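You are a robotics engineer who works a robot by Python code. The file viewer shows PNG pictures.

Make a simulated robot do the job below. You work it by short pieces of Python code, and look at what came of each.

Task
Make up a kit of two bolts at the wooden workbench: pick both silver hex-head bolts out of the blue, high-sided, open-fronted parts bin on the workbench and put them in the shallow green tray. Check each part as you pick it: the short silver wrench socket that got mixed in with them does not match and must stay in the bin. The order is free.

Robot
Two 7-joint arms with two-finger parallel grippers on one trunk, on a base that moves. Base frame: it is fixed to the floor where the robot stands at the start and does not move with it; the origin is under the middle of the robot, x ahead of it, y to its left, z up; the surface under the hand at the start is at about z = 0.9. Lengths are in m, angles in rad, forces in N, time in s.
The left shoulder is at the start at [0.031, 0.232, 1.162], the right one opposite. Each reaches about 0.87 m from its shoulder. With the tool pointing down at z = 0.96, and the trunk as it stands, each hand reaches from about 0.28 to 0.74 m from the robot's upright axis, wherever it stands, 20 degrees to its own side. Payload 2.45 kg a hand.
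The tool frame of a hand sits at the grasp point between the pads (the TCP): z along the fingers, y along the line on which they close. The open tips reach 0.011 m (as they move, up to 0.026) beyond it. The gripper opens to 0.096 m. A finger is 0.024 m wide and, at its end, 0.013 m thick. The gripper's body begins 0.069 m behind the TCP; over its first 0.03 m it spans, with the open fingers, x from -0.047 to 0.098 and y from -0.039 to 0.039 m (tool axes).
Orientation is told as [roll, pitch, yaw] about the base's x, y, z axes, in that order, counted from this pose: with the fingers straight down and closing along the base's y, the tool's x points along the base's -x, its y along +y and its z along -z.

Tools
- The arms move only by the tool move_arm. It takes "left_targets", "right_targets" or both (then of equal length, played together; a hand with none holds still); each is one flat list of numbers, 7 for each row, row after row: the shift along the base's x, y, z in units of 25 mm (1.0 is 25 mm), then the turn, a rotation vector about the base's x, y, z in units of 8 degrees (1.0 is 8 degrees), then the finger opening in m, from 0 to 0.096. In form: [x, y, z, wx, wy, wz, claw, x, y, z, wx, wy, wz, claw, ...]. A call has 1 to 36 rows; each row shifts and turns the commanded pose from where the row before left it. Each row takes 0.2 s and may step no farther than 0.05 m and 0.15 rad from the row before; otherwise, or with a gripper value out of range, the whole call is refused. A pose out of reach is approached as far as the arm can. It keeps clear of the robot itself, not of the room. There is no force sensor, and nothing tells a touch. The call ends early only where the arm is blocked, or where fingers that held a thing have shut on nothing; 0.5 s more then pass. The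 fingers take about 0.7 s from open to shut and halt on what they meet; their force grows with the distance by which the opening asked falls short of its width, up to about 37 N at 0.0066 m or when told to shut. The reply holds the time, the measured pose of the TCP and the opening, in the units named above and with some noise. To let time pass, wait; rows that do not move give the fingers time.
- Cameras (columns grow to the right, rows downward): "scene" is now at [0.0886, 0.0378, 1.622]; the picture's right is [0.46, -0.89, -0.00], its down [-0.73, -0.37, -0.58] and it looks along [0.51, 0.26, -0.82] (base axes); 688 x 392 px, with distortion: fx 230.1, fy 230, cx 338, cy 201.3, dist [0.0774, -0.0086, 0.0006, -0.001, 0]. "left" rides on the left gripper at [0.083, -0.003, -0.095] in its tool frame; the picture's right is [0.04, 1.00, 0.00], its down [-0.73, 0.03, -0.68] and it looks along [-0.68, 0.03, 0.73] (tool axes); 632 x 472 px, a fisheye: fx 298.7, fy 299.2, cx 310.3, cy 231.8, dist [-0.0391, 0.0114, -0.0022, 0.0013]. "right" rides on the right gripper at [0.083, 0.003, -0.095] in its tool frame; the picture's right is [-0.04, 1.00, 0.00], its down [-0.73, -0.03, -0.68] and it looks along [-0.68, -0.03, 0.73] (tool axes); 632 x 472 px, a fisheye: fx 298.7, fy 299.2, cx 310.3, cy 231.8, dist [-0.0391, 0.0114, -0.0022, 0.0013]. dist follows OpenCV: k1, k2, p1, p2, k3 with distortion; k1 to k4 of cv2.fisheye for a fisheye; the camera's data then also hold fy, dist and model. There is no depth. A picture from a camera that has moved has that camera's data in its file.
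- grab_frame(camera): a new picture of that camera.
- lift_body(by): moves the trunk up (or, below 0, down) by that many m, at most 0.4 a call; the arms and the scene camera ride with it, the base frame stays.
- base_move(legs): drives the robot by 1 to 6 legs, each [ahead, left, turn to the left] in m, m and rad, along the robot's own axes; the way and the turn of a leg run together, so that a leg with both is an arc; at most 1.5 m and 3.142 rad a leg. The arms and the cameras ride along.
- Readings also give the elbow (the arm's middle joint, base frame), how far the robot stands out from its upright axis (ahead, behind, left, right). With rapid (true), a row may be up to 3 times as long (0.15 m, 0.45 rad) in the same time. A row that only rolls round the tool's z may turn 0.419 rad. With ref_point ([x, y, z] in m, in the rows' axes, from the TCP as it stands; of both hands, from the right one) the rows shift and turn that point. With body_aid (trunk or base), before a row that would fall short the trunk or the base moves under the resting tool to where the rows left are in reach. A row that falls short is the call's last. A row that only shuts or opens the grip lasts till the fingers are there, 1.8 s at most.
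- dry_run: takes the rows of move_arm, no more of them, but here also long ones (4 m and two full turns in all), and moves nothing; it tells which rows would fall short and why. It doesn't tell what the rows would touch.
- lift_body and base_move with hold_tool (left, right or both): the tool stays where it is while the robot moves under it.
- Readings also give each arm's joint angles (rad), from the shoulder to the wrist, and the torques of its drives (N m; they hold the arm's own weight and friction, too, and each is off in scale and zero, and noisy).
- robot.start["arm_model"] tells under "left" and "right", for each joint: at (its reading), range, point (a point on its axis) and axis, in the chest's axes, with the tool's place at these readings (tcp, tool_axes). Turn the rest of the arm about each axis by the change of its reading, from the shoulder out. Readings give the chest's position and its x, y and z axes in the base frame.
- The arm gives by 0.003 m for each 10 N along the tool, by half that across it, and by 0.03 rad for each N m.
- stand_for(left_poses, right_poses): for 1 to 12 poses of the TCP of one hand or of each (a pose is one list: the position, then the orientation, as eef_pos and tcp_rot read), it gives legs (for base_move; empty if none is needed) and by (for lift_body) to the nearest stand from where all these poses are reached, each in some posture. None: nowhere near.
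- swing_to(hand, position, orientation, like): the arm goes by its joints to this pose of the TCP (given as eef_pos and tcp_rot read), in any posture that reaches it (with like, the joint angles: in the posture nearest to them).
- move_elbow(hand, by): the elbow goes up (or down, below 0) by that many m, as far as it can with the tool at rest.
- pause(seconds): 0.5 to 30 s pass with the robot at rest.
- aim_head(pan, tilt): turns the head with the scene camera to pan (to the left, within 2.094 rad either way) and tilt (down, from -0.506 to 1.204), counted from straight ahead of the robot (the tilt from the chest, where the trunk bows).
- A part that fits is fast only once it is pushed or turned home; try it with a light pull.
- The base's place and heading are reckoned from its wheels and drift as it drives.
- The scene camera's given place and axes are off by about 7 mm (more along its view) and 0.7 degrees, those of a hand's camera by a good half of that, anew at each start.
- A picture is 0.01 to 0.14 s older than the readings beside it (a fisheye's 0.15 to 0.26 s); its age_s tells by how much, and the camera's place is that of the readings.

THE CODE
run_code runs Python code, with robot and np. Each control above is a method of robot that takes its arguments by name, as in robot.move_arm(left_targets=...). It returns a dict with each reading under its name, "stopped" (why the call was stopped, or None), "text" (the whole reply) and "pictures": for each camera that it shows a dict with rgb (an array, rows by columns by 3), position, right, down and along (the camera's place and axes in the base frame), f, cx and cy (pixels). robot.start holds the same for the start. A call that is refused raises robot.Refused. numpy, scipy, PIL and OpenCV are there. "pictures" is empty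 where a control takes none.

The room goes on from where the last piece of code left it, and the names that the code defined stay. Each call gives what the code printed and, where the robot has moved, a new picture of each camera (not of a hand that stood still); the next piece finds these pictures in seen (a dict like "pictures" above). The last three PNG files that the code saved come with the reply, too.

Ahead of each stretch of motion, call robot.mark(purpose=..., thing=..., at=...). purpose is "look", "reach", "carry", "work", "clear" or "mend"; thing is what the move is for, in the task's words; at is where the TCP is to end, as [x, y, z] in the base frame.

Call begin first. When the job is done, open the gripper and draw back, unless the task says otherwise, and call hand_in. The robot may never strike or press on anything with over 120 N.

Request:
begin()

```text
The code runs in /workdir/runs/start0.
t: 0.0
left_eef_pos: [0.4499, 0.3305, 1.2043]
left_tcp_rot: [-0.001, 0.001, 0.002]
left_finger_gap: 0.096
left_joint angles: [2.131, 0.976, -1.517, 1.642, -1.23, 2.012, -2.389]
left_joint torques: [14.89, -4.24, 6.57, -0.8, -0.1, -0.03, -0.09]
left_elbow: [0.2185, 0.5009, 1.2707]
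right_eef_pos: [0.3075, -0.0589, 1.2239]
right_tcp_rot: [-0.002, 0.001, -0.001]
right_finger_gap: 0.0963
right_joint angles: [2.079, 0.447, -1.192, 1.953, -0.944, 1.901, -1.447]
right_joint torques: [16.06, 0.3, 5.93, -3.79, 0.17, -0.11, 0.09]
right_elbow: [0.3156, -0.3516, 1.3132]
trunk travel left (down, up): [-0.33, 0.236]
robot x, y, heading: [0.0035, 0.0015, 0.0]
stands out: [0.505, 0.276, 0.571, 0.424]
chest position: [0.0158, 0.0029, 1.1624]
chest axes: [[0.9984, -0.0001, -0.0566], [0.0, 1.0, -0.0016], [0.0566, 0.0016, 0.9984]]
head pan, tilt: [0.473, 0.951]
at 0 s; pictures: scene, right, left
```

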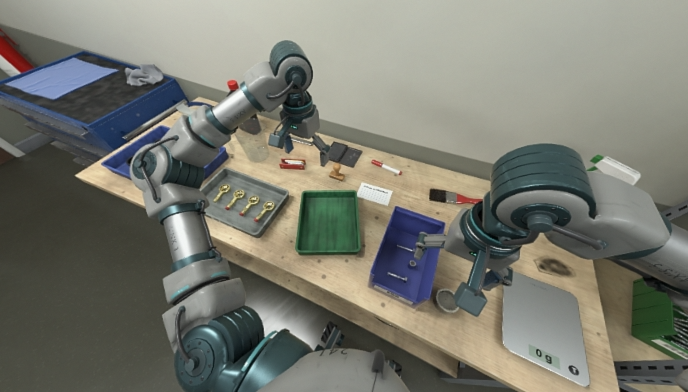

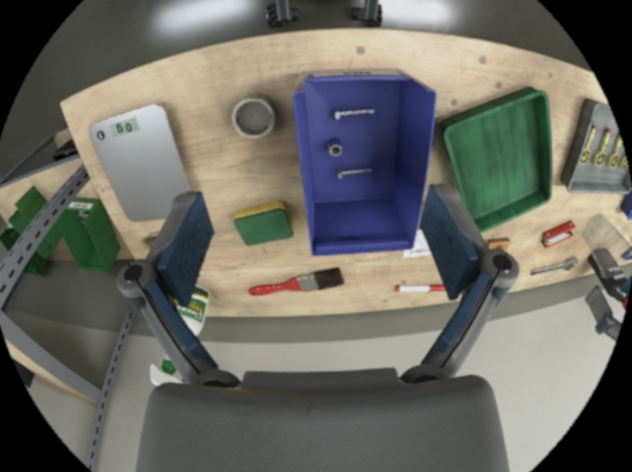

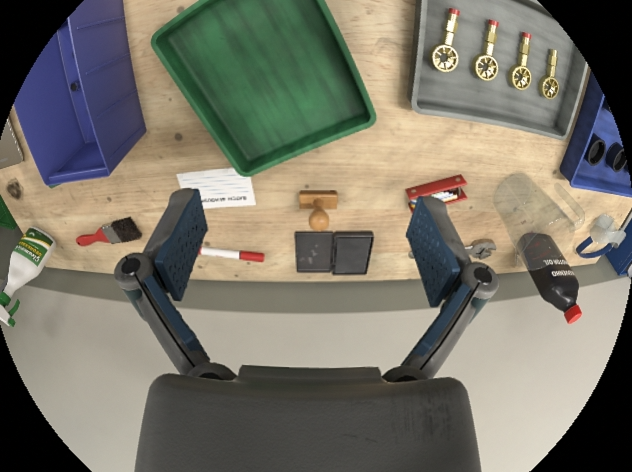

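```python
from PIL import Image
import cv2, json
S=robot.start
print(S.keys())
for k,p in S['pictures'].items():
    print(k,{a:(b if a!='rgb' else b.shape) for a,b in p.items()})
print(S['arm_model'])
def crop(p,box,s,name):
    im=Image.fromarray(p['rgb']).crop(box)
    im=im.resize((im.width*s,im.height*s),Image.BICUBIC); im.save(name)
P0=S['pictures']
crop(P0['scene'],(280,170,480,330),6,'a.png')
crop(P0['right'],(270,50,470,270),5,'b.png')
```

```text
dict_keys(['stopped', 'text', 't', 'left_eef_pos', 'left_tcp_rot', 'left_finger_gap', 'left_joint angles', 'left_joint torques', 'left_elbow', 'right_eef_pos', 'right_tcp_rot', 'right_finger_gap', 'right_joint angles', 'right_joint torques', 'right_elbow', 'trunk travel left (down, up)', 'robot x, y, heading', 'stands out', 'chest position', 'chest axes', 'head pan, tilt', 'pictures', 'arm_model'])
scene {'position': array([0.0886, 0.0378, 1.622 ]), 'right': array([ 4.561e-01, -8.899e-01, -3.000e-04]), 'down': array([-0.7266, -0.3722, -0.5776]), 'along': array([ 0.5139,  0.2636, -0.8164]), 'f': 230.1, 'cx': 338.0, 'cy': 201.3, 'fy': 230.0, 'dist': array([ 0.0774, -0.0086,  0.0006, -0.001 ,  0.    ]), 'model': 'radial', 'age_s': 0.034, 'rgb': (392, 688, 3)}
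right {'position': array([ 0.2249, -0.0556,  1.3209]), 'right': array([ 4.110e-02,  9.992e-01, -3.000e-04]), 'down': array([ 0.7344, -0.0301,  0.6781]), 'along': array([ 0.6775, -0.028 , -0.735 ]), 'f': 298.7, 'cx': 310.3, 'cy': 231.8, 'fy': 299.2, 'dist': array([-0.0391,  0.0114, -0.0022,  0.0013]), 'model': 'fisheye', 'age_s': 0.195, 'rgb': (472, 632, 3)}
left {'position': array([0.3679, 0.3274, 1.3009]), 'right': array([-0.0414,  0.9991, -0.0022]), 'down': array([0.7349, 0.0319, 0.6774]), 'along': array([ 0.6769,  0.0264, -0.7356]), 'f': 298.7, 'cx': 310.3, 'cy': 231.8, 'fy': 299.2, 'dist': array([-0.0391,  0.0114, -0.0022,  0.0013]), 'model': 'fisheye', 'age_s': 0.184, 'rgb': (472, 632, 3)}
{'left': {'at': [2.13052, 0.97581, -1.51582, 1.64166, -1.23081, 2.01219, -2.38918], 'range': [[-1.15192, 2.96706], [-0.40143, 2.56563], [-2.56563, 2.56563], [0.03491, 2.51327], [-2.86234, 2.86234], [-2.00713, 2.00713], [-3.00197, 3.00197]], 'point': [[0.0156, 0.1596, 0.0013], [0.0156, 0.2306, 0.0014], [0.0644, 0.3158, 0.0324], [0.1986, 0.4976, 0.1195], [0.2787, 0.4589, 0.1767], [0.4154, 0.3258, 0.2768], [0.4187, 0.3259, 0.2219]], 'axis': [[0.0001, -1.0, -0.0016], [-0.5341, -0.0014, 0.8454], [-0.4738, -0.8277, -0.3007], [0.5717, -0.0294, -0.82], [-0.6346, 0.6176, -0.4646], [0.681, 0.7311, 0.0417], [-0.0594, -0.0017, 0.9982]], 'slides': [False, False, False, False, False, False, False], 'tcp': [0.4277, 0.3262, 0.0706], 'tool_axes': [[-0.9982, -0.0015, -0.0594], [-0.0016, 1.0, 0.0016], [0.0594, 0.0017, -0.9982]]}, 'right': {'at': [2.07869, 0.44733, -1.19223, 1.95302, -0.94387, 1.90084, -1.44688], 'range': [[-1.15192, 2.96706], [-0.40143, 2.56563], [-2.56563, 2.56563], [0.03491, 2.51327], [-2.86234, 2.86234], [-2.00713, 2.00713], [-3.00197, 3.00197]], 'point': [[0.0156, -0.1632, 0.0008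], [0.0156, -0.2342, 0.0007], [0.0966, -0.2788, 0.0461], [0.2906, -0.3574, 0.1678], [0.3009, -0.2651, 0.2184], [0.2717, -0.063, 0.287], [0.2749, -0.0629, 0.2321]], 'axis': [[0.0001, -1.0, -0.0016], [0.4896, 0.0014, -0.872], [0.7862, -0.4332, 0.4407], [-0.5943, -0.3344, 0.7314], [-0.1359, 0.9381, 0.3185], [-0.9906, -0.1234, -0.0592], [0.0594, 0.0021, -0.9982]], 'slides': [False, False, False, False, False, False, False], 'tcp': [0.2839, -0.0625, 0.0808], 'tool_axes': [[-0.9982, 0.0001, -0.0594], [0.0, 1.0, 0.0021], [0.0594, 0.0021, -0.9982]]}}
at 0 s; pictures: a.png, b.png
```

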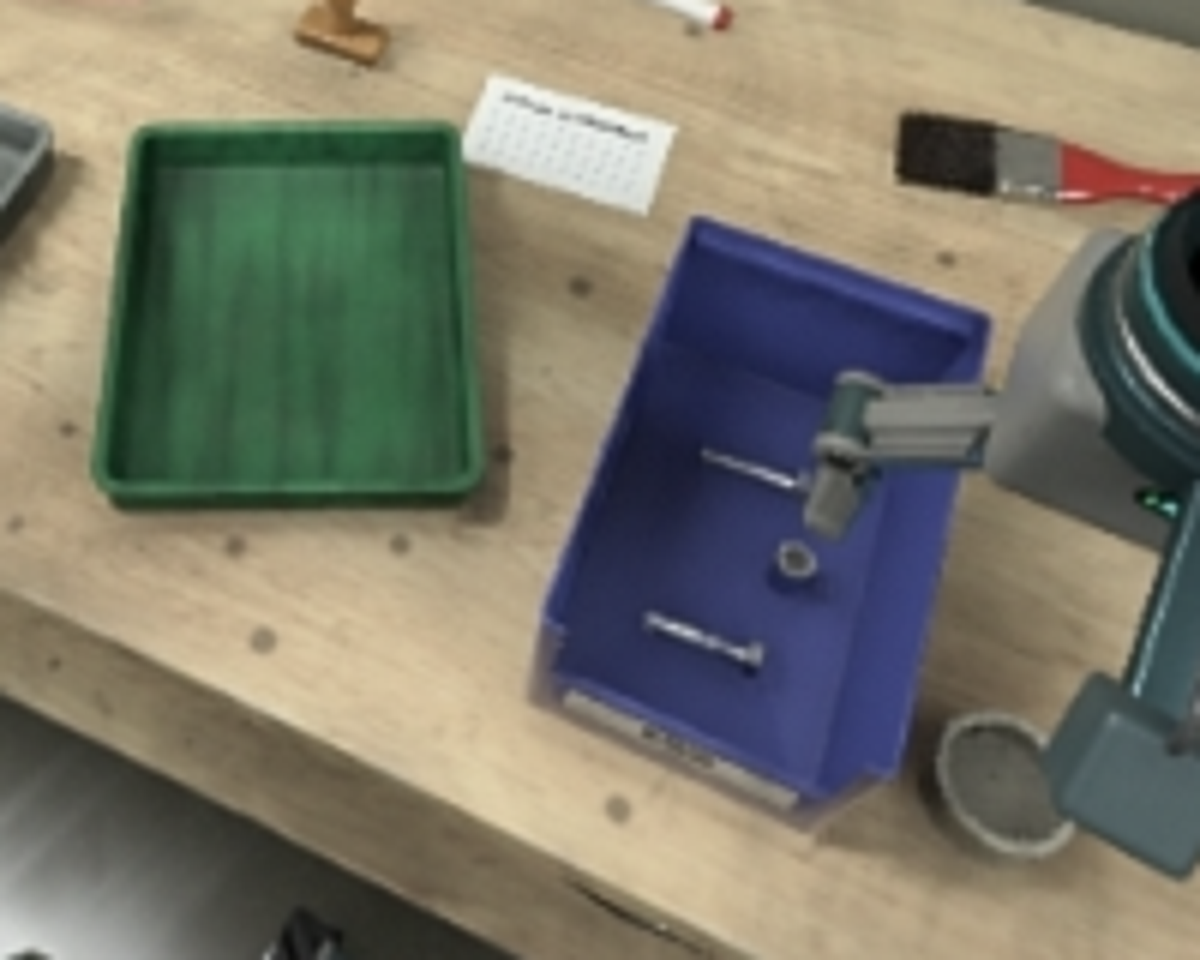

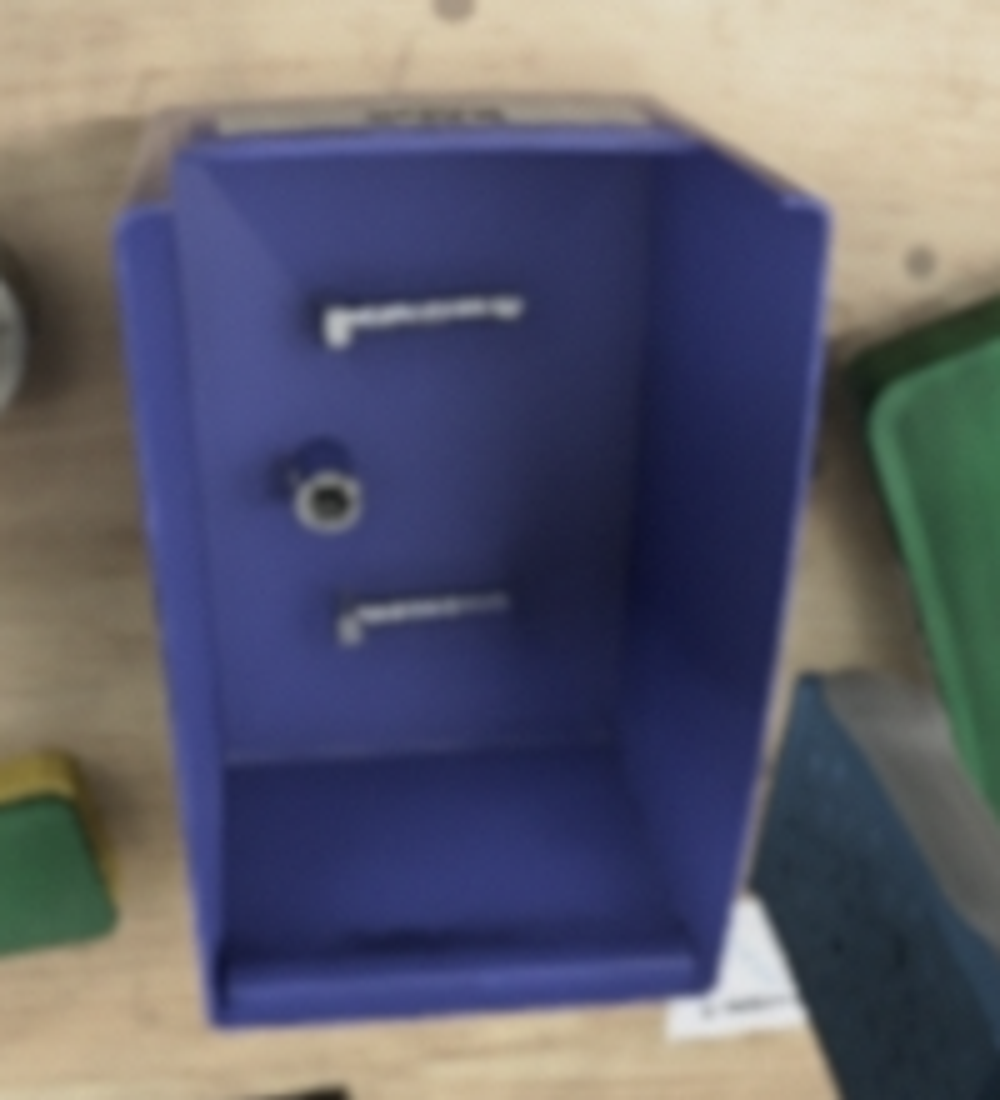

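```python
def KD(p):
    return np.array([[p['f'],0,p['cx']],[0,p['fy'],p['cy']],[0,0,1.]]),np.array(p['dist'],float)
def Rm(p): return np.array([p['right'],p['down'],p['along']]).T
def ray(p,uv):
    K,D=KD(p); a=np.array(uv,float).reshape(1,1,2)
    n=(cv2.fisheye.undistortPoints(a,K,D) if p['model']=='fisheye' else cv2.undistortPointsIter(a,K,D,None,None,(3,100,1e-9)) if hasattr(cv2,'undistortPointsIter') else cv2.undistortPoints(a,K,D)).ravel()
    d=Rm(p)@np.array([n[0],n[1],1]); return np.array(p['position']),d/np.linalg.norm(d)
def proj(p,X):
    K,D=KD(p); X=np.atleast_2d(np.array(X,float)); c=(X-p['position'])@Rm(p)
    if p['model']=='fisheye':
        r=np.hypot(c[:,0],c[:,1]); th=np.arctan2(r,c[:,2]); td=th*(1+D[0]*th**2+D[1]*th**4+D[2]*th**6+D[3]*th**8)
        return np.c_[K[0,0]*td*c[:,0]/r+K[0,2],K[1,1]*td*c[:,1]/r+K[1,2]]
    return cv2.projectPoints(c.reshape(-1,1,3),np.zeros(3),np.zeros(3),K,D)[0].reshape(-1,2)
def onz(p,uv,z):
    o,d=ray(p,uv); return o+d*(z-o[2])/d[2]
def tri(*obs):
    A=np.zeros((3,3));b=np.zeros(3);rs=[ray(p,uv) for p,uv in obs]
    for o,d in rs:
        M=np.eye(3)-np.outer(d,d);A+=M;b+=M@o
    X=np.linalg.solve(A,b)
    return X.round(4),[round(float(np.linalg.norm(np.cross(X-o,d))),4) for o,d in rs]
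np.set_printoptions(suppress=True,precision=4)
sc,rc,lc=P0['scene'],P0['right'],P0['left']
a=lambda x,y:(280+(x+.5)/6-.5,170+(y+.5)/6-.5)
b=lambda x,y:(270+(x+.5)/5-.5,50+(y+.5)/5-.5)
F={'b1head':((755,658),(338,322)),'b1tip':((648,620),(520,305)),'b2tip':((703,456),(508,600)),'sock':((795,560),(328,500)),
'backL':((695,218),(716,990)),'backR':((990,315),(212,1026)),'frontL_top':((545,605),(828,208)),'frontR_top':((893,775),(118,215)),
'lipL':((555,675),(700,145)),'lipR':((812,800),(180,152)),'floor_backL':((660,340),(618,745)),'knot':((617,808),(453,3)),'knot2':((400,543),(920,262))}
for k,(s,r) in F.items(): print(k,tri((sc,a(*s)),(rc,b(*r))))
print('tray', [tri((sc,s),(lc,l),(rc,r)) for s,l,r in [(a(460,125),(243,175),(479,230)),(a(135,125),(376,120),(551,198)),(a(482,490),(150,38),(443,128))]])
crop(lc,(0,0,400,220),3,'c.png')
crop(rc,(100,170,550,472),3,'d.png')
crop(sc,(200,30,600,330),3,'e.png')
```

```text
b1head (array([ 0.3325, -0.0323,  1.0189]), [0.0029, 0.0029])
b1tip (array([0.3375, 0.0123, 0.9917]), [0.0032, 0.0032])
b2tip (array([0.4229, 0.0152, 0.9908]), [0.0001, 0.0001])
sock (array([ 0.375 , -0.0345,  1.027 ]), [0.0002, 0.0002])
backL (array([0.4949, 0.0629, 1.068 ]), [0.0035, 0.0035])
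backR (array([ 0.5066, -0.0697,  1.0642]), [0.0061, 0.0061])
frontL_top (array([0.2909, 0.0537, 1.0686]), [0.0001, 0.0001])
frontR_top (array([ 0.2788, -0.0718,  1.1155]), [0.0041, 0.0041])
lipL (array([0.2869, 0.0414, 1.0226]), [0.0047, 0.0047])
lipR (array([ 0.2912, -0.0662,  1.0192]), [0.0057, 0.0057])
floor_backL (array([0.4841, 0.0563, 0.9737]), [0.0007, 0.0007])
knot (array([ 0.2674, -0.0022,  0.9598]), [0.0056, 0.0056])
knot2 (array([0.3318, 0.1339, 0.9511]), [0.0025, 0.0025])
tray [(array([0.5781, 0.2353, 0.9562]), [0.02, 0.0092, 0.0148]), (array([0.4951, 0.407 , 0.9511]), [0.011, 0.007, 0.0049]), (array([0.38  , 0.1213, 0.9386]), [0.0118, 0.0046, 0.0086])]
at 0 s; pictures: c.png, d.png, e.png
```

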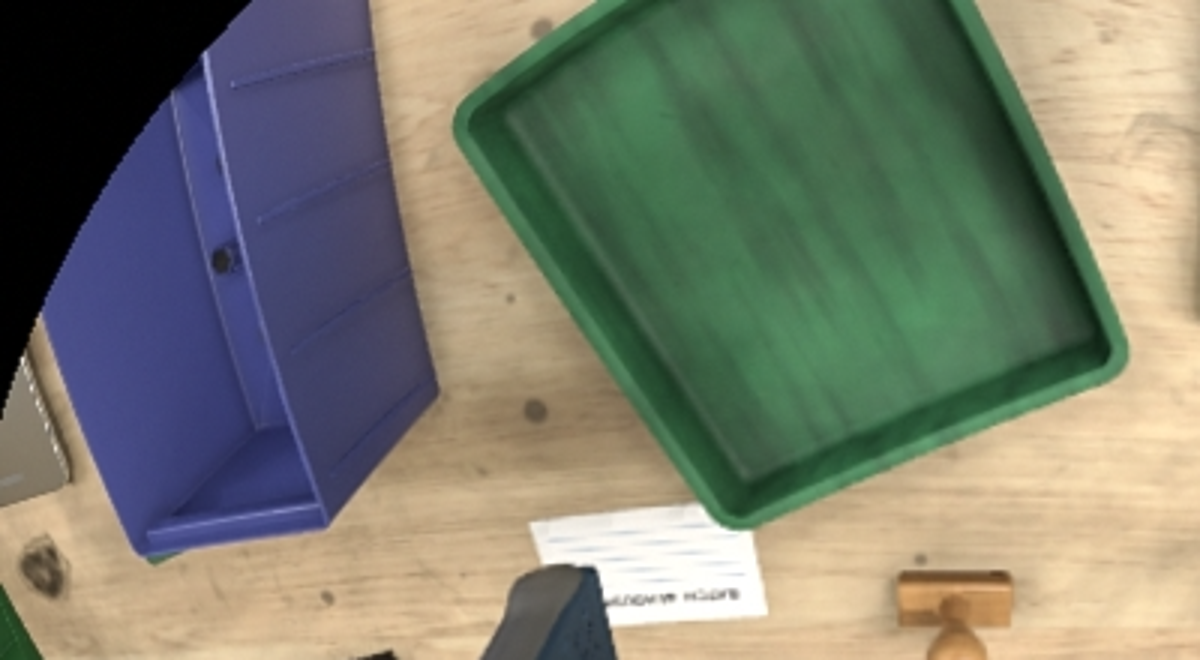

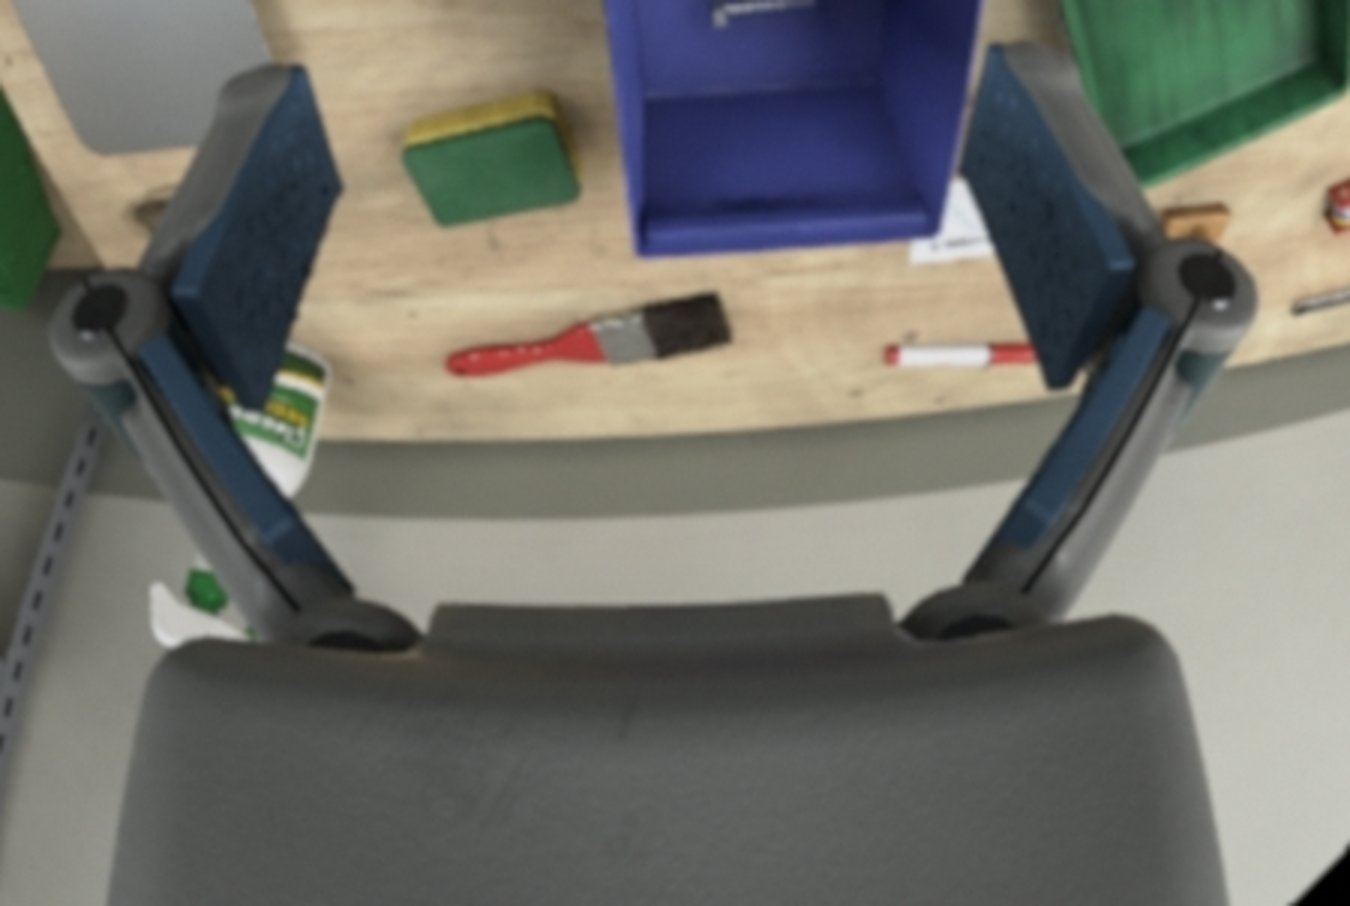

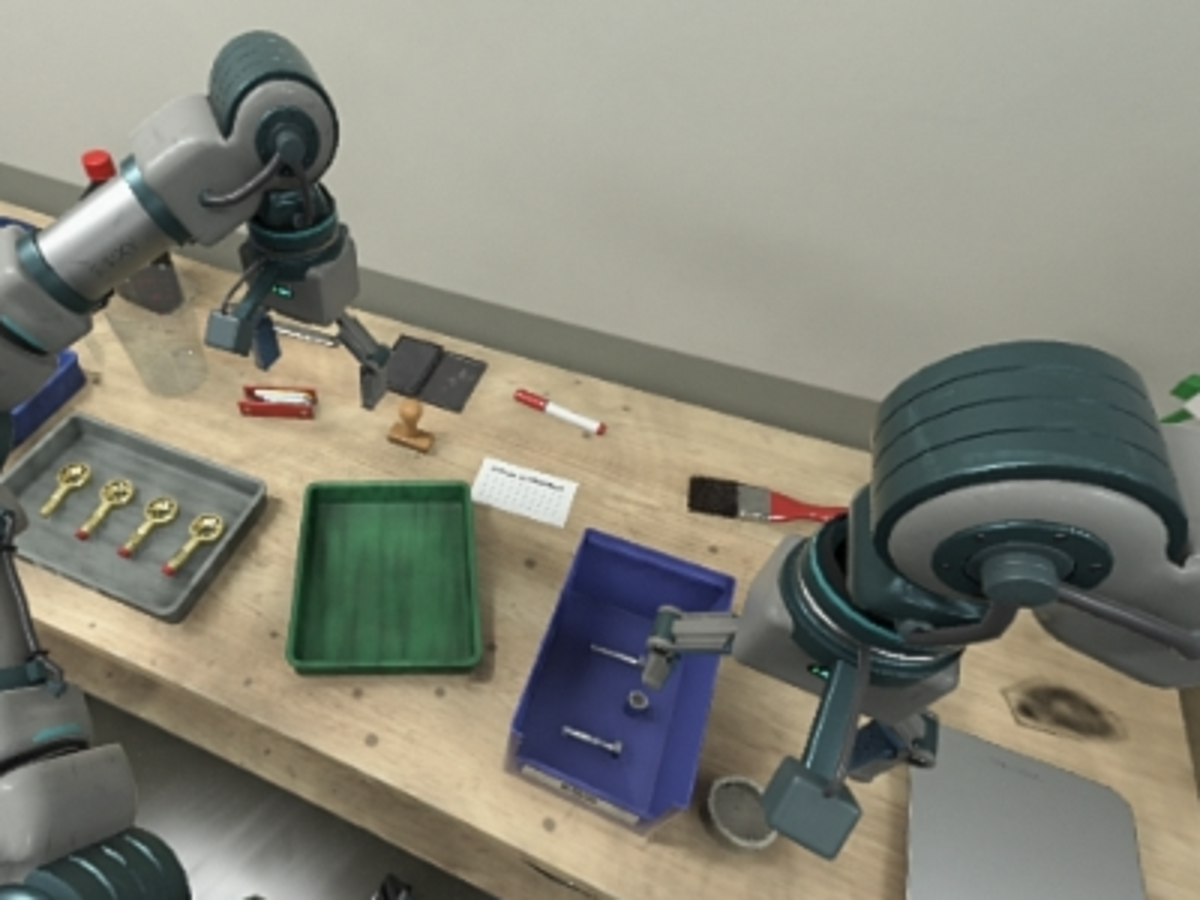

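```python
c=lambda x,y:((x+.5)/3-.5,(y+.5)/3-.5)
d=lambda x,y:(100+(x+.5)/3-.5,170+(y+.5)/3-.5)
print('knotA',tri((sc,a(580,286)),(lc,c(535,411))))
print('knot2',tri((sc,a(400,543)),(lc,c(543,30))),tri((rc,b(920,262)),(lc,c(543,30))))
print('knot3',tri((sc,a(945,259)),(lc,c(327,597))))
print('paper',tri((sc,a(647,213)),(lc,c(530,522))),tri((sc,a(493,76)),(lc,c(768,615))),tri((sc,a(678,125)),(rc,b(668,1040))))
print('backL',tri((lc,c(327,525)),(rc,b(716,990))),tri((lc,c(327,525)),(sc,a(695,218))))
print('backR',tri((lc,c(143,557)),(rc,b(212,1026))),tri((lc,c(143,557)),(sc,a(990,315))))
print('b2head',tri((lc,c(222,260)),(rc,b(350,618))))
def ortho(p,z,x0,x1,y0,y1,res):
    xs=np.arange(x1,x0,-res);ys=np.arange(y1,y0,-res)
    Y,X=np.meshgrid(ys,xs);uv=proj(p,np.c_[X.ravel(),Y.ravel(),np.full(X.size,z)]).astype(np.float32)
    return cv2.remap(p['rgb'],uv[:,0].reshape(X.shape),uv[:,1].reshape(X.shape),cv2.INTER_CUBIC)
ims=[ortho(p,0.92,0.2,0.8,-0.3,0.55,0.001) for p in (sc,rc,lc)]
Image.fromarray(np.vstack([np.hstack(ims[:2]),np.hstack([ims[2],(ims[1]//2+ims[2]//2)])])).save('a.png')
```

```text
knotA (array([0.5575, 0.1166, 0.876 ]), [0.0008, 0.0008])
knot2 (array([0.3512, 0.1452, 0.8812]), [0.0036, 0.0036]) (array([0.3488, 0.1581, 0.9051]), [0.0008, 0.0008])
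knot3 (array([ 0.6779, -0.0788,  0.882 ]), [0.0004, 0.0004])
paper (array([0.6298, 0.0983, 0.8757]), [0.0005, 0.0005]) (array([0.7053, 0.2384, 0.8617]), [0.0018, 0.0018]) (array([0.6335, 0.0992, 0.9612]), [0.004, 0.004])
backL (array([0.5303, 0.0815, 1.0306]), [0.0003, 0.0003]) (array([0.5418, 0.0636, 1.0107]), [0.0007, 0.0007])
backR (array([ 0.5431, -0.0663,  1.0252]), [0.0001, 0.0001]) (array([ 0.5516, -0.0858,  1.0114]), [0.0003, 0.0003])
b2head (array([ 0.4319, -0.0185,  0.9579]), [0.0148, 0.0148])
at 0 s; pictures: a.png
```

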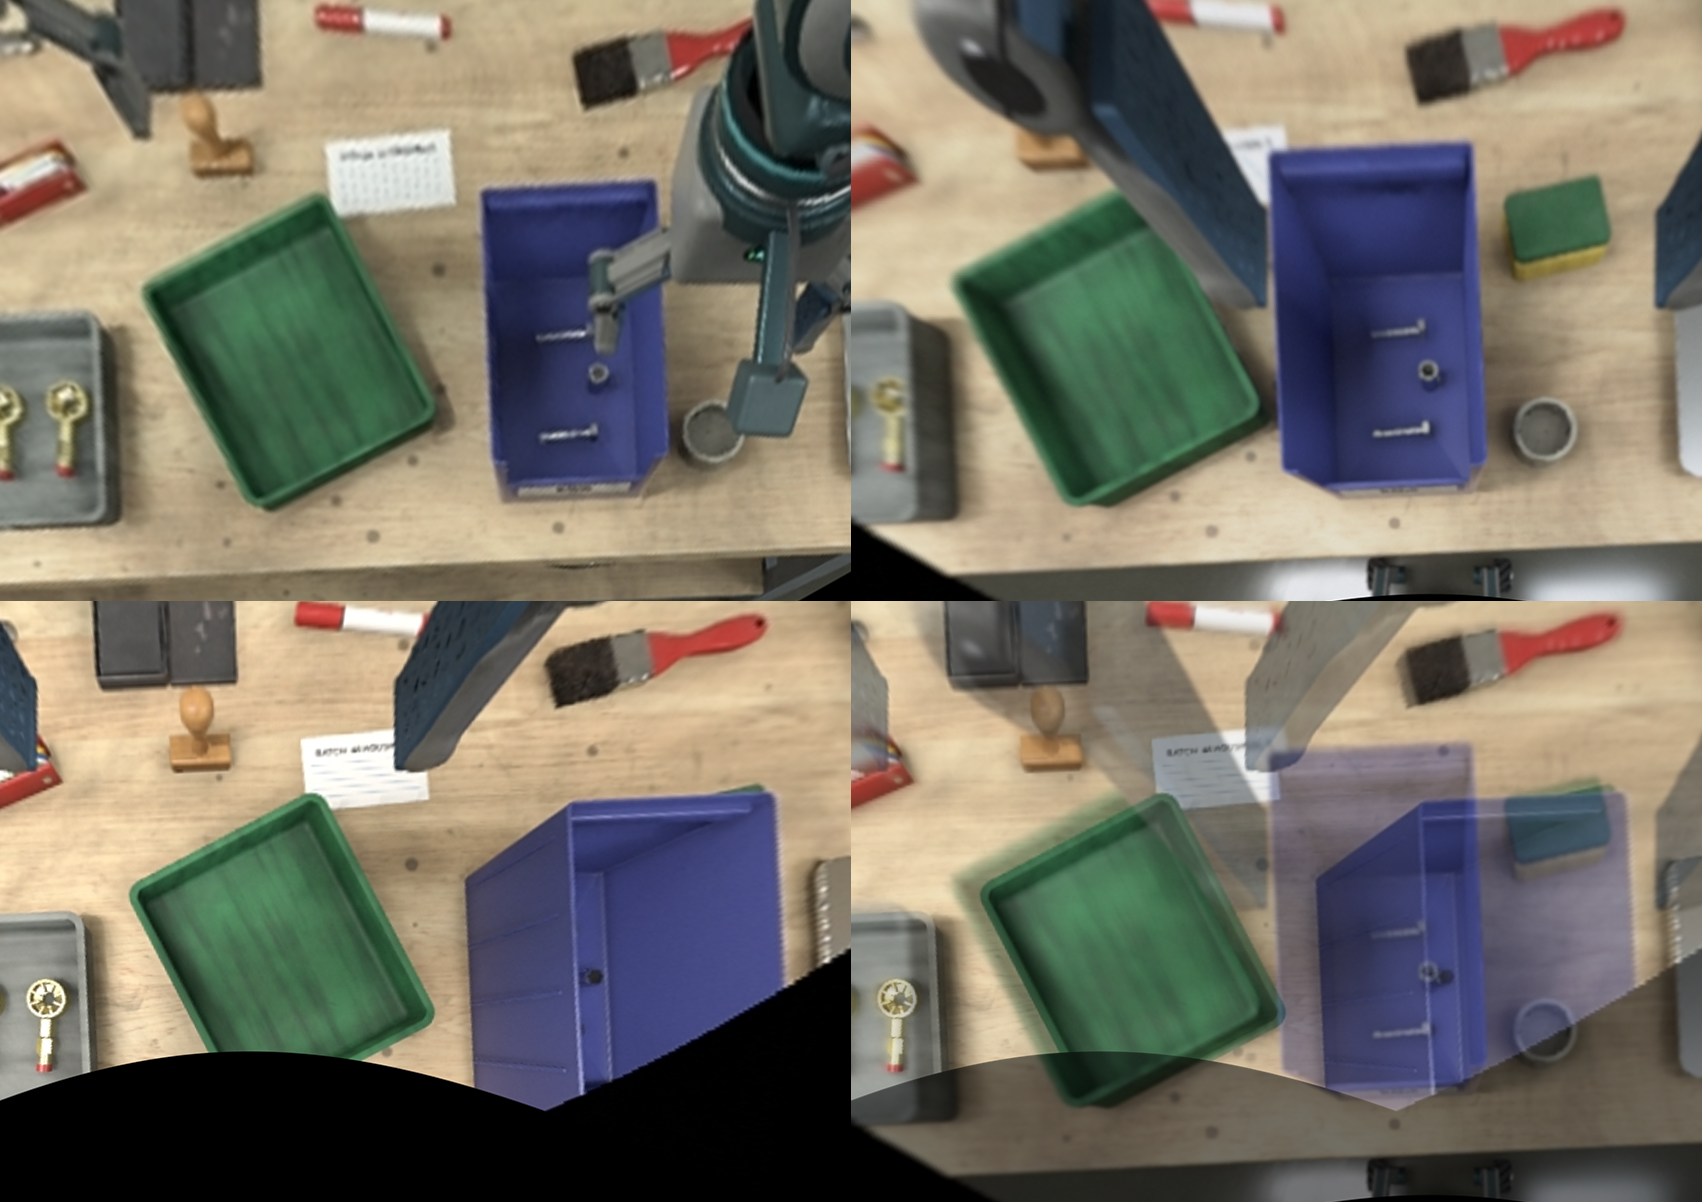

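```python
def avg(cam,n=8):
    ps=[robot.grab_frame(camera=cam)['pictures'][cam] for _ in range(n)]
    p=dict(ps[-1]); p['rgb']=np.mean([q['rgb'] for q in ps],0).round().astype(np.uint8)
    for k in ('position','right','down','along'): p[k]=np.mean([q[k] for q in ps],0)
    print(cam,p['position'],np.std([q['position'] for q in ps],0),np.std([q['along'] for q in ps],0))
    return p
sc,rc,lc=avg('scene',4),avg('right',4),avg('left',4)
crop(sc,(400,170,560,330),7,'a.png')
crop(sc,(255,80,345,180),11,'b.png')
crop(rc,(560,220,632,360),8,'c.png')
```

```text
scene [0.0886 0.0378 1.622 ] [0. 0. 0.] [0. 0. 0.]
right [ 0.2249 -0.0556  1.3209] [0. 0. 0.] [0. 0. 0.]
left [0.3679 0.3274 1.3009] [0. 0. 0.] [0. 0. 0.]
at 0 s; pictures: a.png, b.png, c.png
```

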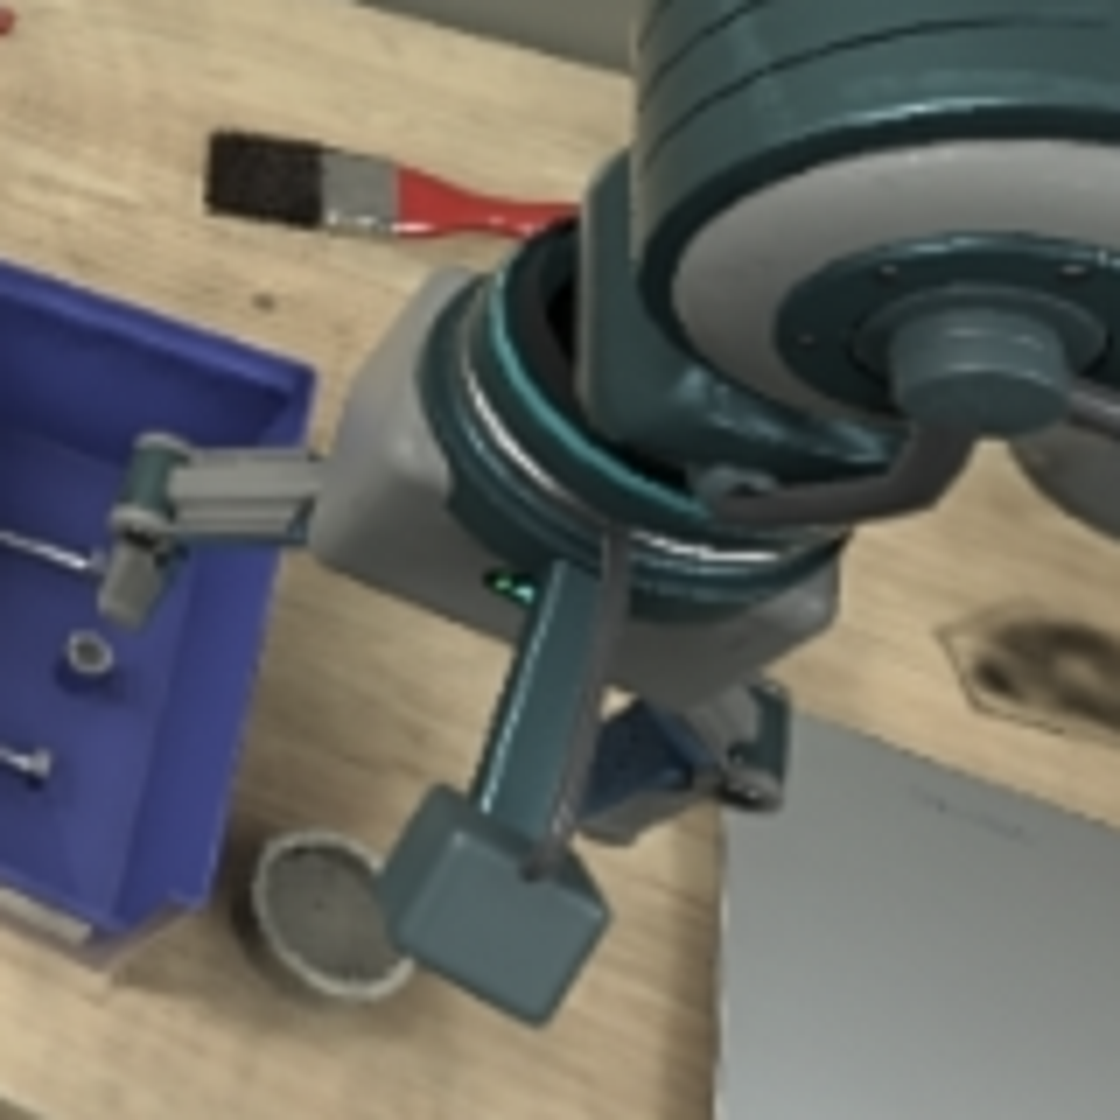

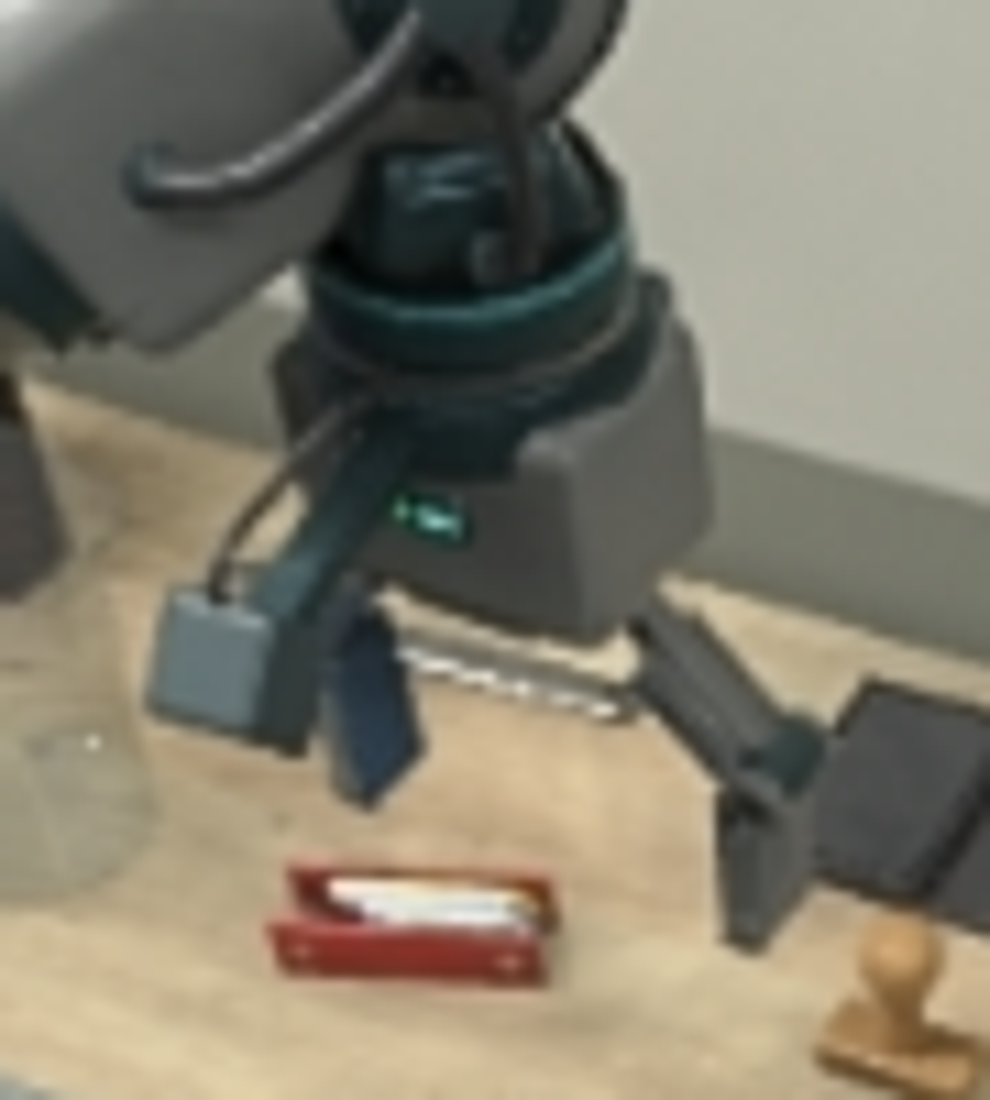

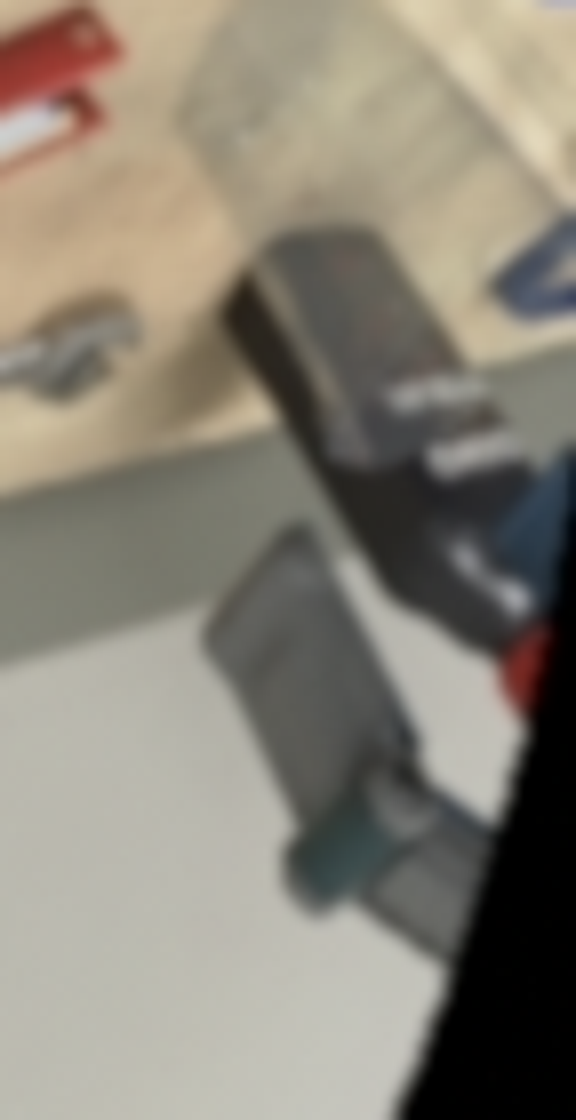

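```python
from scipy.spatial.transform import Rotation as Ro
from scipy.optimize import least_squares
def patch(p,X,half,res):
    return cv2.cvtColor(ortho(p,X[2],X[0]-half+res/2,X[0]+half,X[1]-half+res/2,X[1]+half,res),cv2.COLOR_RGB2GRAY).astype(np.float32)
def match(p,q,X,half=0.016,srch=0.035,res=0.0005,off=(0,0)):
    X=np.array(X,float);Xq=X+[off[0],off[1],0]
    t=cv2.GaussianBlur(patch(p,X,half,res),(0,0),2); s=cv2.GaussianBlur(patch(q,Xq,half+srch,res),(0,0),2)
    m=cv2.matchTemplate(s,t,cv2.TM_CCOEFF_NORMED); _,v,_,(j,i)=cv2.minMaxLoc(m)
    return Xq+[srch-i*res,srch-j*res,0],v
# features given in the scene ortho (z=.92) pixels
fs=[(438,270),(624,153),(412,461),(337,499),(373,537),(558,527),(455,203),(327,143),(450,131),(221,485),(210,531),(441,419)]
OBS=[]
for (u,v) in fs:
    X=np.array([0.8-v*.001,0.55-u*.001,0.92]); o={'s':proj(sc,X)[0]}
    for n,q in (('r',rc),('l',lc)):
        Y,s=match(sc,q,X,half=0.012,srch=0.014,off=(0.003,0.02)); print((u,v),n,(Y-X)[:2],round(s,2))
        if s>0.8:o[n]=proj(q,Y)[0]
    OBS.append(o)
```

```text
(438, 270) r [0.0115 0.034 ] 0.49
(438, 270) l [0.007 0.027] 0.98
(624, 153) r [0.0025 0.01  ] 0.56
(624, 153) l [0.003  0.0315] 0.98
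(412, 461) r [0.0035 0.0125] 0.97
(412, 461) l [0.011 0.026] 0.82
(337, 499) r [0.004 0.012] 0.98
(337, 499) l [0.017 0.034] 0.0
(373, 537) r [0.005  0.0125] 1.0
(373, 537) l [0.017 0.034] 0.0
(558, 527) r [0.0045 0.015 ] 0.99
(558, 527) l [0.001  0.0255] 1.0
(455, 203) r [-0.0005  0.034 ] 0.93
(455, 203) l [0.006  0.0265] 0.98
(327, 143) r [-0.008  0.011] 0.38
(327, 143) l [0.005 0.024] 0.98
(450, 131) r [0.004  0.0155] 0.98
(450, 131) l [-0.01   0.017] 0.17
(221, 485) r [-0.004  0.034] 0.3
(221, 485) l [0.017 0.034] 0.0
(210, 531) r [0.0055 0.012 ] 0.9
(210, 531) l [0.017 0.034] 0.0
(441, 419) r [0.005 0.023] 0.86
(441, 419) l [0.0035 0.0235] 0.87
at 0 s; pictures: none, as the robot has not moved
```

```python
R0=np.diag([-1.,1,-1])
def Rtool(rpy): return Ro.from_euler('xyz',rpy).as_matrix()@R0
def ori(yaw,tilt=0):
    # tilt>0 lifts the camera side (about the closing axis)
    return Ro.from_euler('z',yaw,degrees=True)*Ro.from_euler('y',tilt,degrees=True)
def rowsto(p0,r0,poses):
    out=[]
    for p,r,g in poses:
        out+=list((np.array(p)-p0)/0.025)+list(np.degrees((r*r0.inv()).as_rotvec())/8)+[g]; p0=np.array(p,float);r0=r
    return [float(v) for v in out]
p0=np.array(S['right_eef_pos']);r0=Ro.from_euler('xyz',S['right_tcp_rot'])
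for yaw in (-86,94):
    o=ori(yaw,7)
    print(yaw,(o.as_matrix()@R0).T)
    poses=[([.368,0,1.09],o,.04),([.368,0,.94],o,.04),([.368,0,1.09],o,.04),([.42,.25,1.08],o,.04),([.42,.25,.94],o,.04),([.42,.25,1.08],o,.04),([.468,0,1.09],o,.04),([.468,0,.94],o,.04),([.468,0,1.09],o,.04),([.48,.27,1.08],o,.04),([.48,.27,.94],o,.04)]
    print(robot.dry_run(right_targets=rowsto(p0,r0,poses))['text'])
```

```text
-86 [[-0.0692  0.9901  0.1219]
 [ 0.9976  0.0698 -0.    ]
 [-0.0085  0.1216 -0.9925]]
right hand would fall short: row 10, 11 (row 10: joint 2 at its end (1 is at the shoulder); short by 0.036 m and 0.0 rad; no clear posture reaches the last pose from here; it does with the base 0.1 m ahead and 0.0 to the left; it does with the tool turned by [0.192, -0.175, -0.017] rad about the base axes; with body_aid the robot looks for a place from which the rows are in reach)
94 [[ 0.0692 -0.9901  0.1219]
 [-0.9976 -0.0698 -0.    ]
 [ 0.0085 -0.1216 -0.9925]]
right hand would fall short: row 1, 2, 3, 4, 5, 6, 7, 8, 9, 10, 11 (row 1: joint 6, 7 at its end (1 is at the shoulder); short by 0.007 m and 0.07 rad; no clear posture reaches the last pose from here; it does with the base 0.071 m ahead and 0.071 to the left; it does with the tool turned by [0.401, -0.349, 0.052] rad about the base axes; with body_aid the robot looks for a place from which the rows are in reach)
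at 0 s; pictures: scene
```

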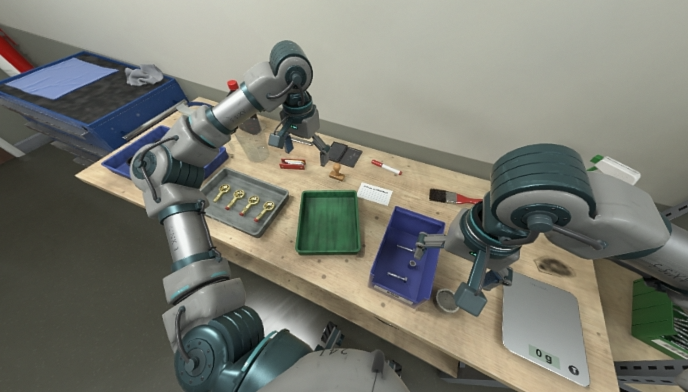

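```python
from scipy.spatial.transform import Slerp
def ease(n,ramp=0.25):
    t=(np.arange(n)+.5)/n; v=np.minimum(1,np.minimum(t,1-t)/ramp); v=np.sin(v*np.pi/2); return np.cumsum(v)/v.sum()
CMD={'right':[p0.copy(),r0,0.096],'left':[np.array(S['left_eef_pos']),Ro.from_euler('xyz',S['left_tcp_rot']),0.096]}
def line(h,p,r,g,n,start=None):
    q0,o0,g0=start or CMD[h]; s=ease(n); sl=Slerp([0,1],Ro.concatenate([o0,r]))
    return [(q0+(np.array(p)-q0)*k,sl(min(k,1)),float(g0+(g-g0)*min(k,1))) for k in s]
def play(**hs):
    kw={h+'_targets':rowsto(CMD[h][0],CMD[h][1],ps) for h,ps in hs.items()}
    r=robot.move_arm(**kw)
    for h,ps in hs.items(): CMD[h]=[np.array(ps[-1][0],float),ps[-1][1],ps[-1][2]]
    print(r['stopped']); print(r['text']); return r
T=[.368,.006,1.08]
robot.mark(purpose='reach',thing='front silver hex-head bolt in the blue bin',at=T)
r1=play(right=line('right',T,ori(-86,10),0.034,14))
print({k:v for k,v in r1.items() if k not in('text','pictures')})
```

```text
None
t: 4.0
left_eef_pos: [0.4499, 0.3307, 1.2047]
left_tcp_rot: [-0.001, 0.001, 0.002]
left_finger_gap: 0.096
left_joint angles: [2.131, 0.976, -1.515, 1.641, -1.229, 2.014, -2.389]
left_joint torques: [14.9, -4.33, 6.78, -1.01, -0.07, -0.01, -0.09]
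left_elbow: [0.2185, 0.5009, 1.2707]
right_eef_pos: [0.3653, 0.0041, 1.0838]
right_tcp_rot: [-0.001, 0.169, -1.499]
right_finger_gap: 0.0352
right_joint angles: [2.098, 0.431, -1.691, 2.0, -1.127, 1.302, -0.124]
right_joint torques: [17.39, -0.07, 7.89, -3.72, 0.18, -0.22, 0.11]
right_elbow: [0.3214, -0.347, 1.3089]
right joints allow a turn about the tool's z of: [4.014, -2.967]
trunk travel left (down, up): [-0.33, 0.236]
robot x, y, heading: [0.0035, 0.0015, 0.0]
stands out: [0.505, 0.276, 0.571, 0.408]
chest position: [0.0159, 0.003, 1.1625]
chest axes: [[0.9984, -0.0001, -0.0566], [0.0, 1.0, -0.0016], [0.0566, 0.0016, 0.9984]]
head pan, tilt: [0.473, 0.951]
{'stopped': None, 't': 4.0, 'left_eef_pos': [0.4499, 0.3307, 1.2047], 'left_tcp_rot': [-0.001, 0.001, 0.002], 'left_finger_gap': 0.096, 'left_joint angles': [2.131, 0.976, -1.515, 1.641, -1.229, 2.014, -2.389], 'left_joint torques': [14.9, -4.33, 6.78, -1.01, -0.07, -0.01, -0.09], 'left_elbow': [0.2185, 0.5009, 1.2707], 'right_eef_pos': [0.3653, 0.0041, 1.0838], 'right_tcp_rot': [-0.001, 0.169, -1.499], 'right_finger_gap': 0.0352, 'right_joint angles': [2.098, 0.431, -1.691, 2.0, -1.127, 1.302, -0.124], 'right_joint torques': [17.39, -0.07, 7.89, -3.72, 0.18, -0.22, 0.11], 'right_elbow': [0.3214, -0.347, 1.3089], "right joints allow a turn about the tool's z of": [4.014, -2.967], 'trunk travel left (down, up)': [-0.33, 0.236], 'robot x, y, heading': [0.0035, 0.0015, 0.0], 'stands out': [0.505, 0.276, 0.571, 0.408], 'chest position': [0.0159, 0.003, 1.1625], 'chest axes': [[0.9984, -0.0001, -0.0566], [0.0, 1.0, -0.0016], [0.0566, 0.0016, 0.9984]], 'head pan, tilt': [0.473, 0.951]}
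at 4 s; pictures: scene, right
```

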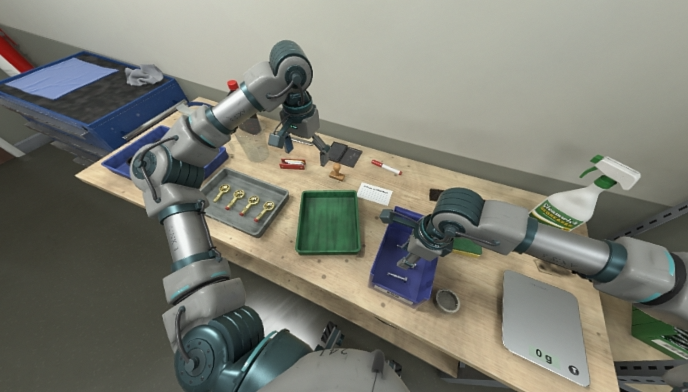

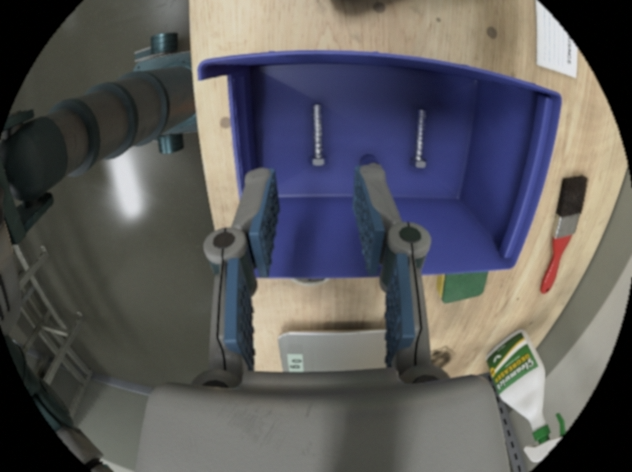

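```python
sc1,rc1,lc1=avg('scene',3),avg('right',4),avg('left',3)
g=robot.grab_frame(camera='right');print(g['text'])
crop(rc1,(180,0,600,300),4,'a.png')
crop(lc1,(0,0,260,260),4,'b.png')
crop(rc,(270,30,500,290),5,'c.png')
```

```text
scene [0.0886 0.0379 1.6221] [0. 0. 0.] [0. 0. 0.]
right [0.3645 0.0673 1.1914] [0. 0. 0.] [0. 0. 0.]
left [0.3679 0.3277 1.3014] [0. 0. 0.] [0. 0. 0.]
taken
at 4 s; pictures: a.png, b.png, c.png
```

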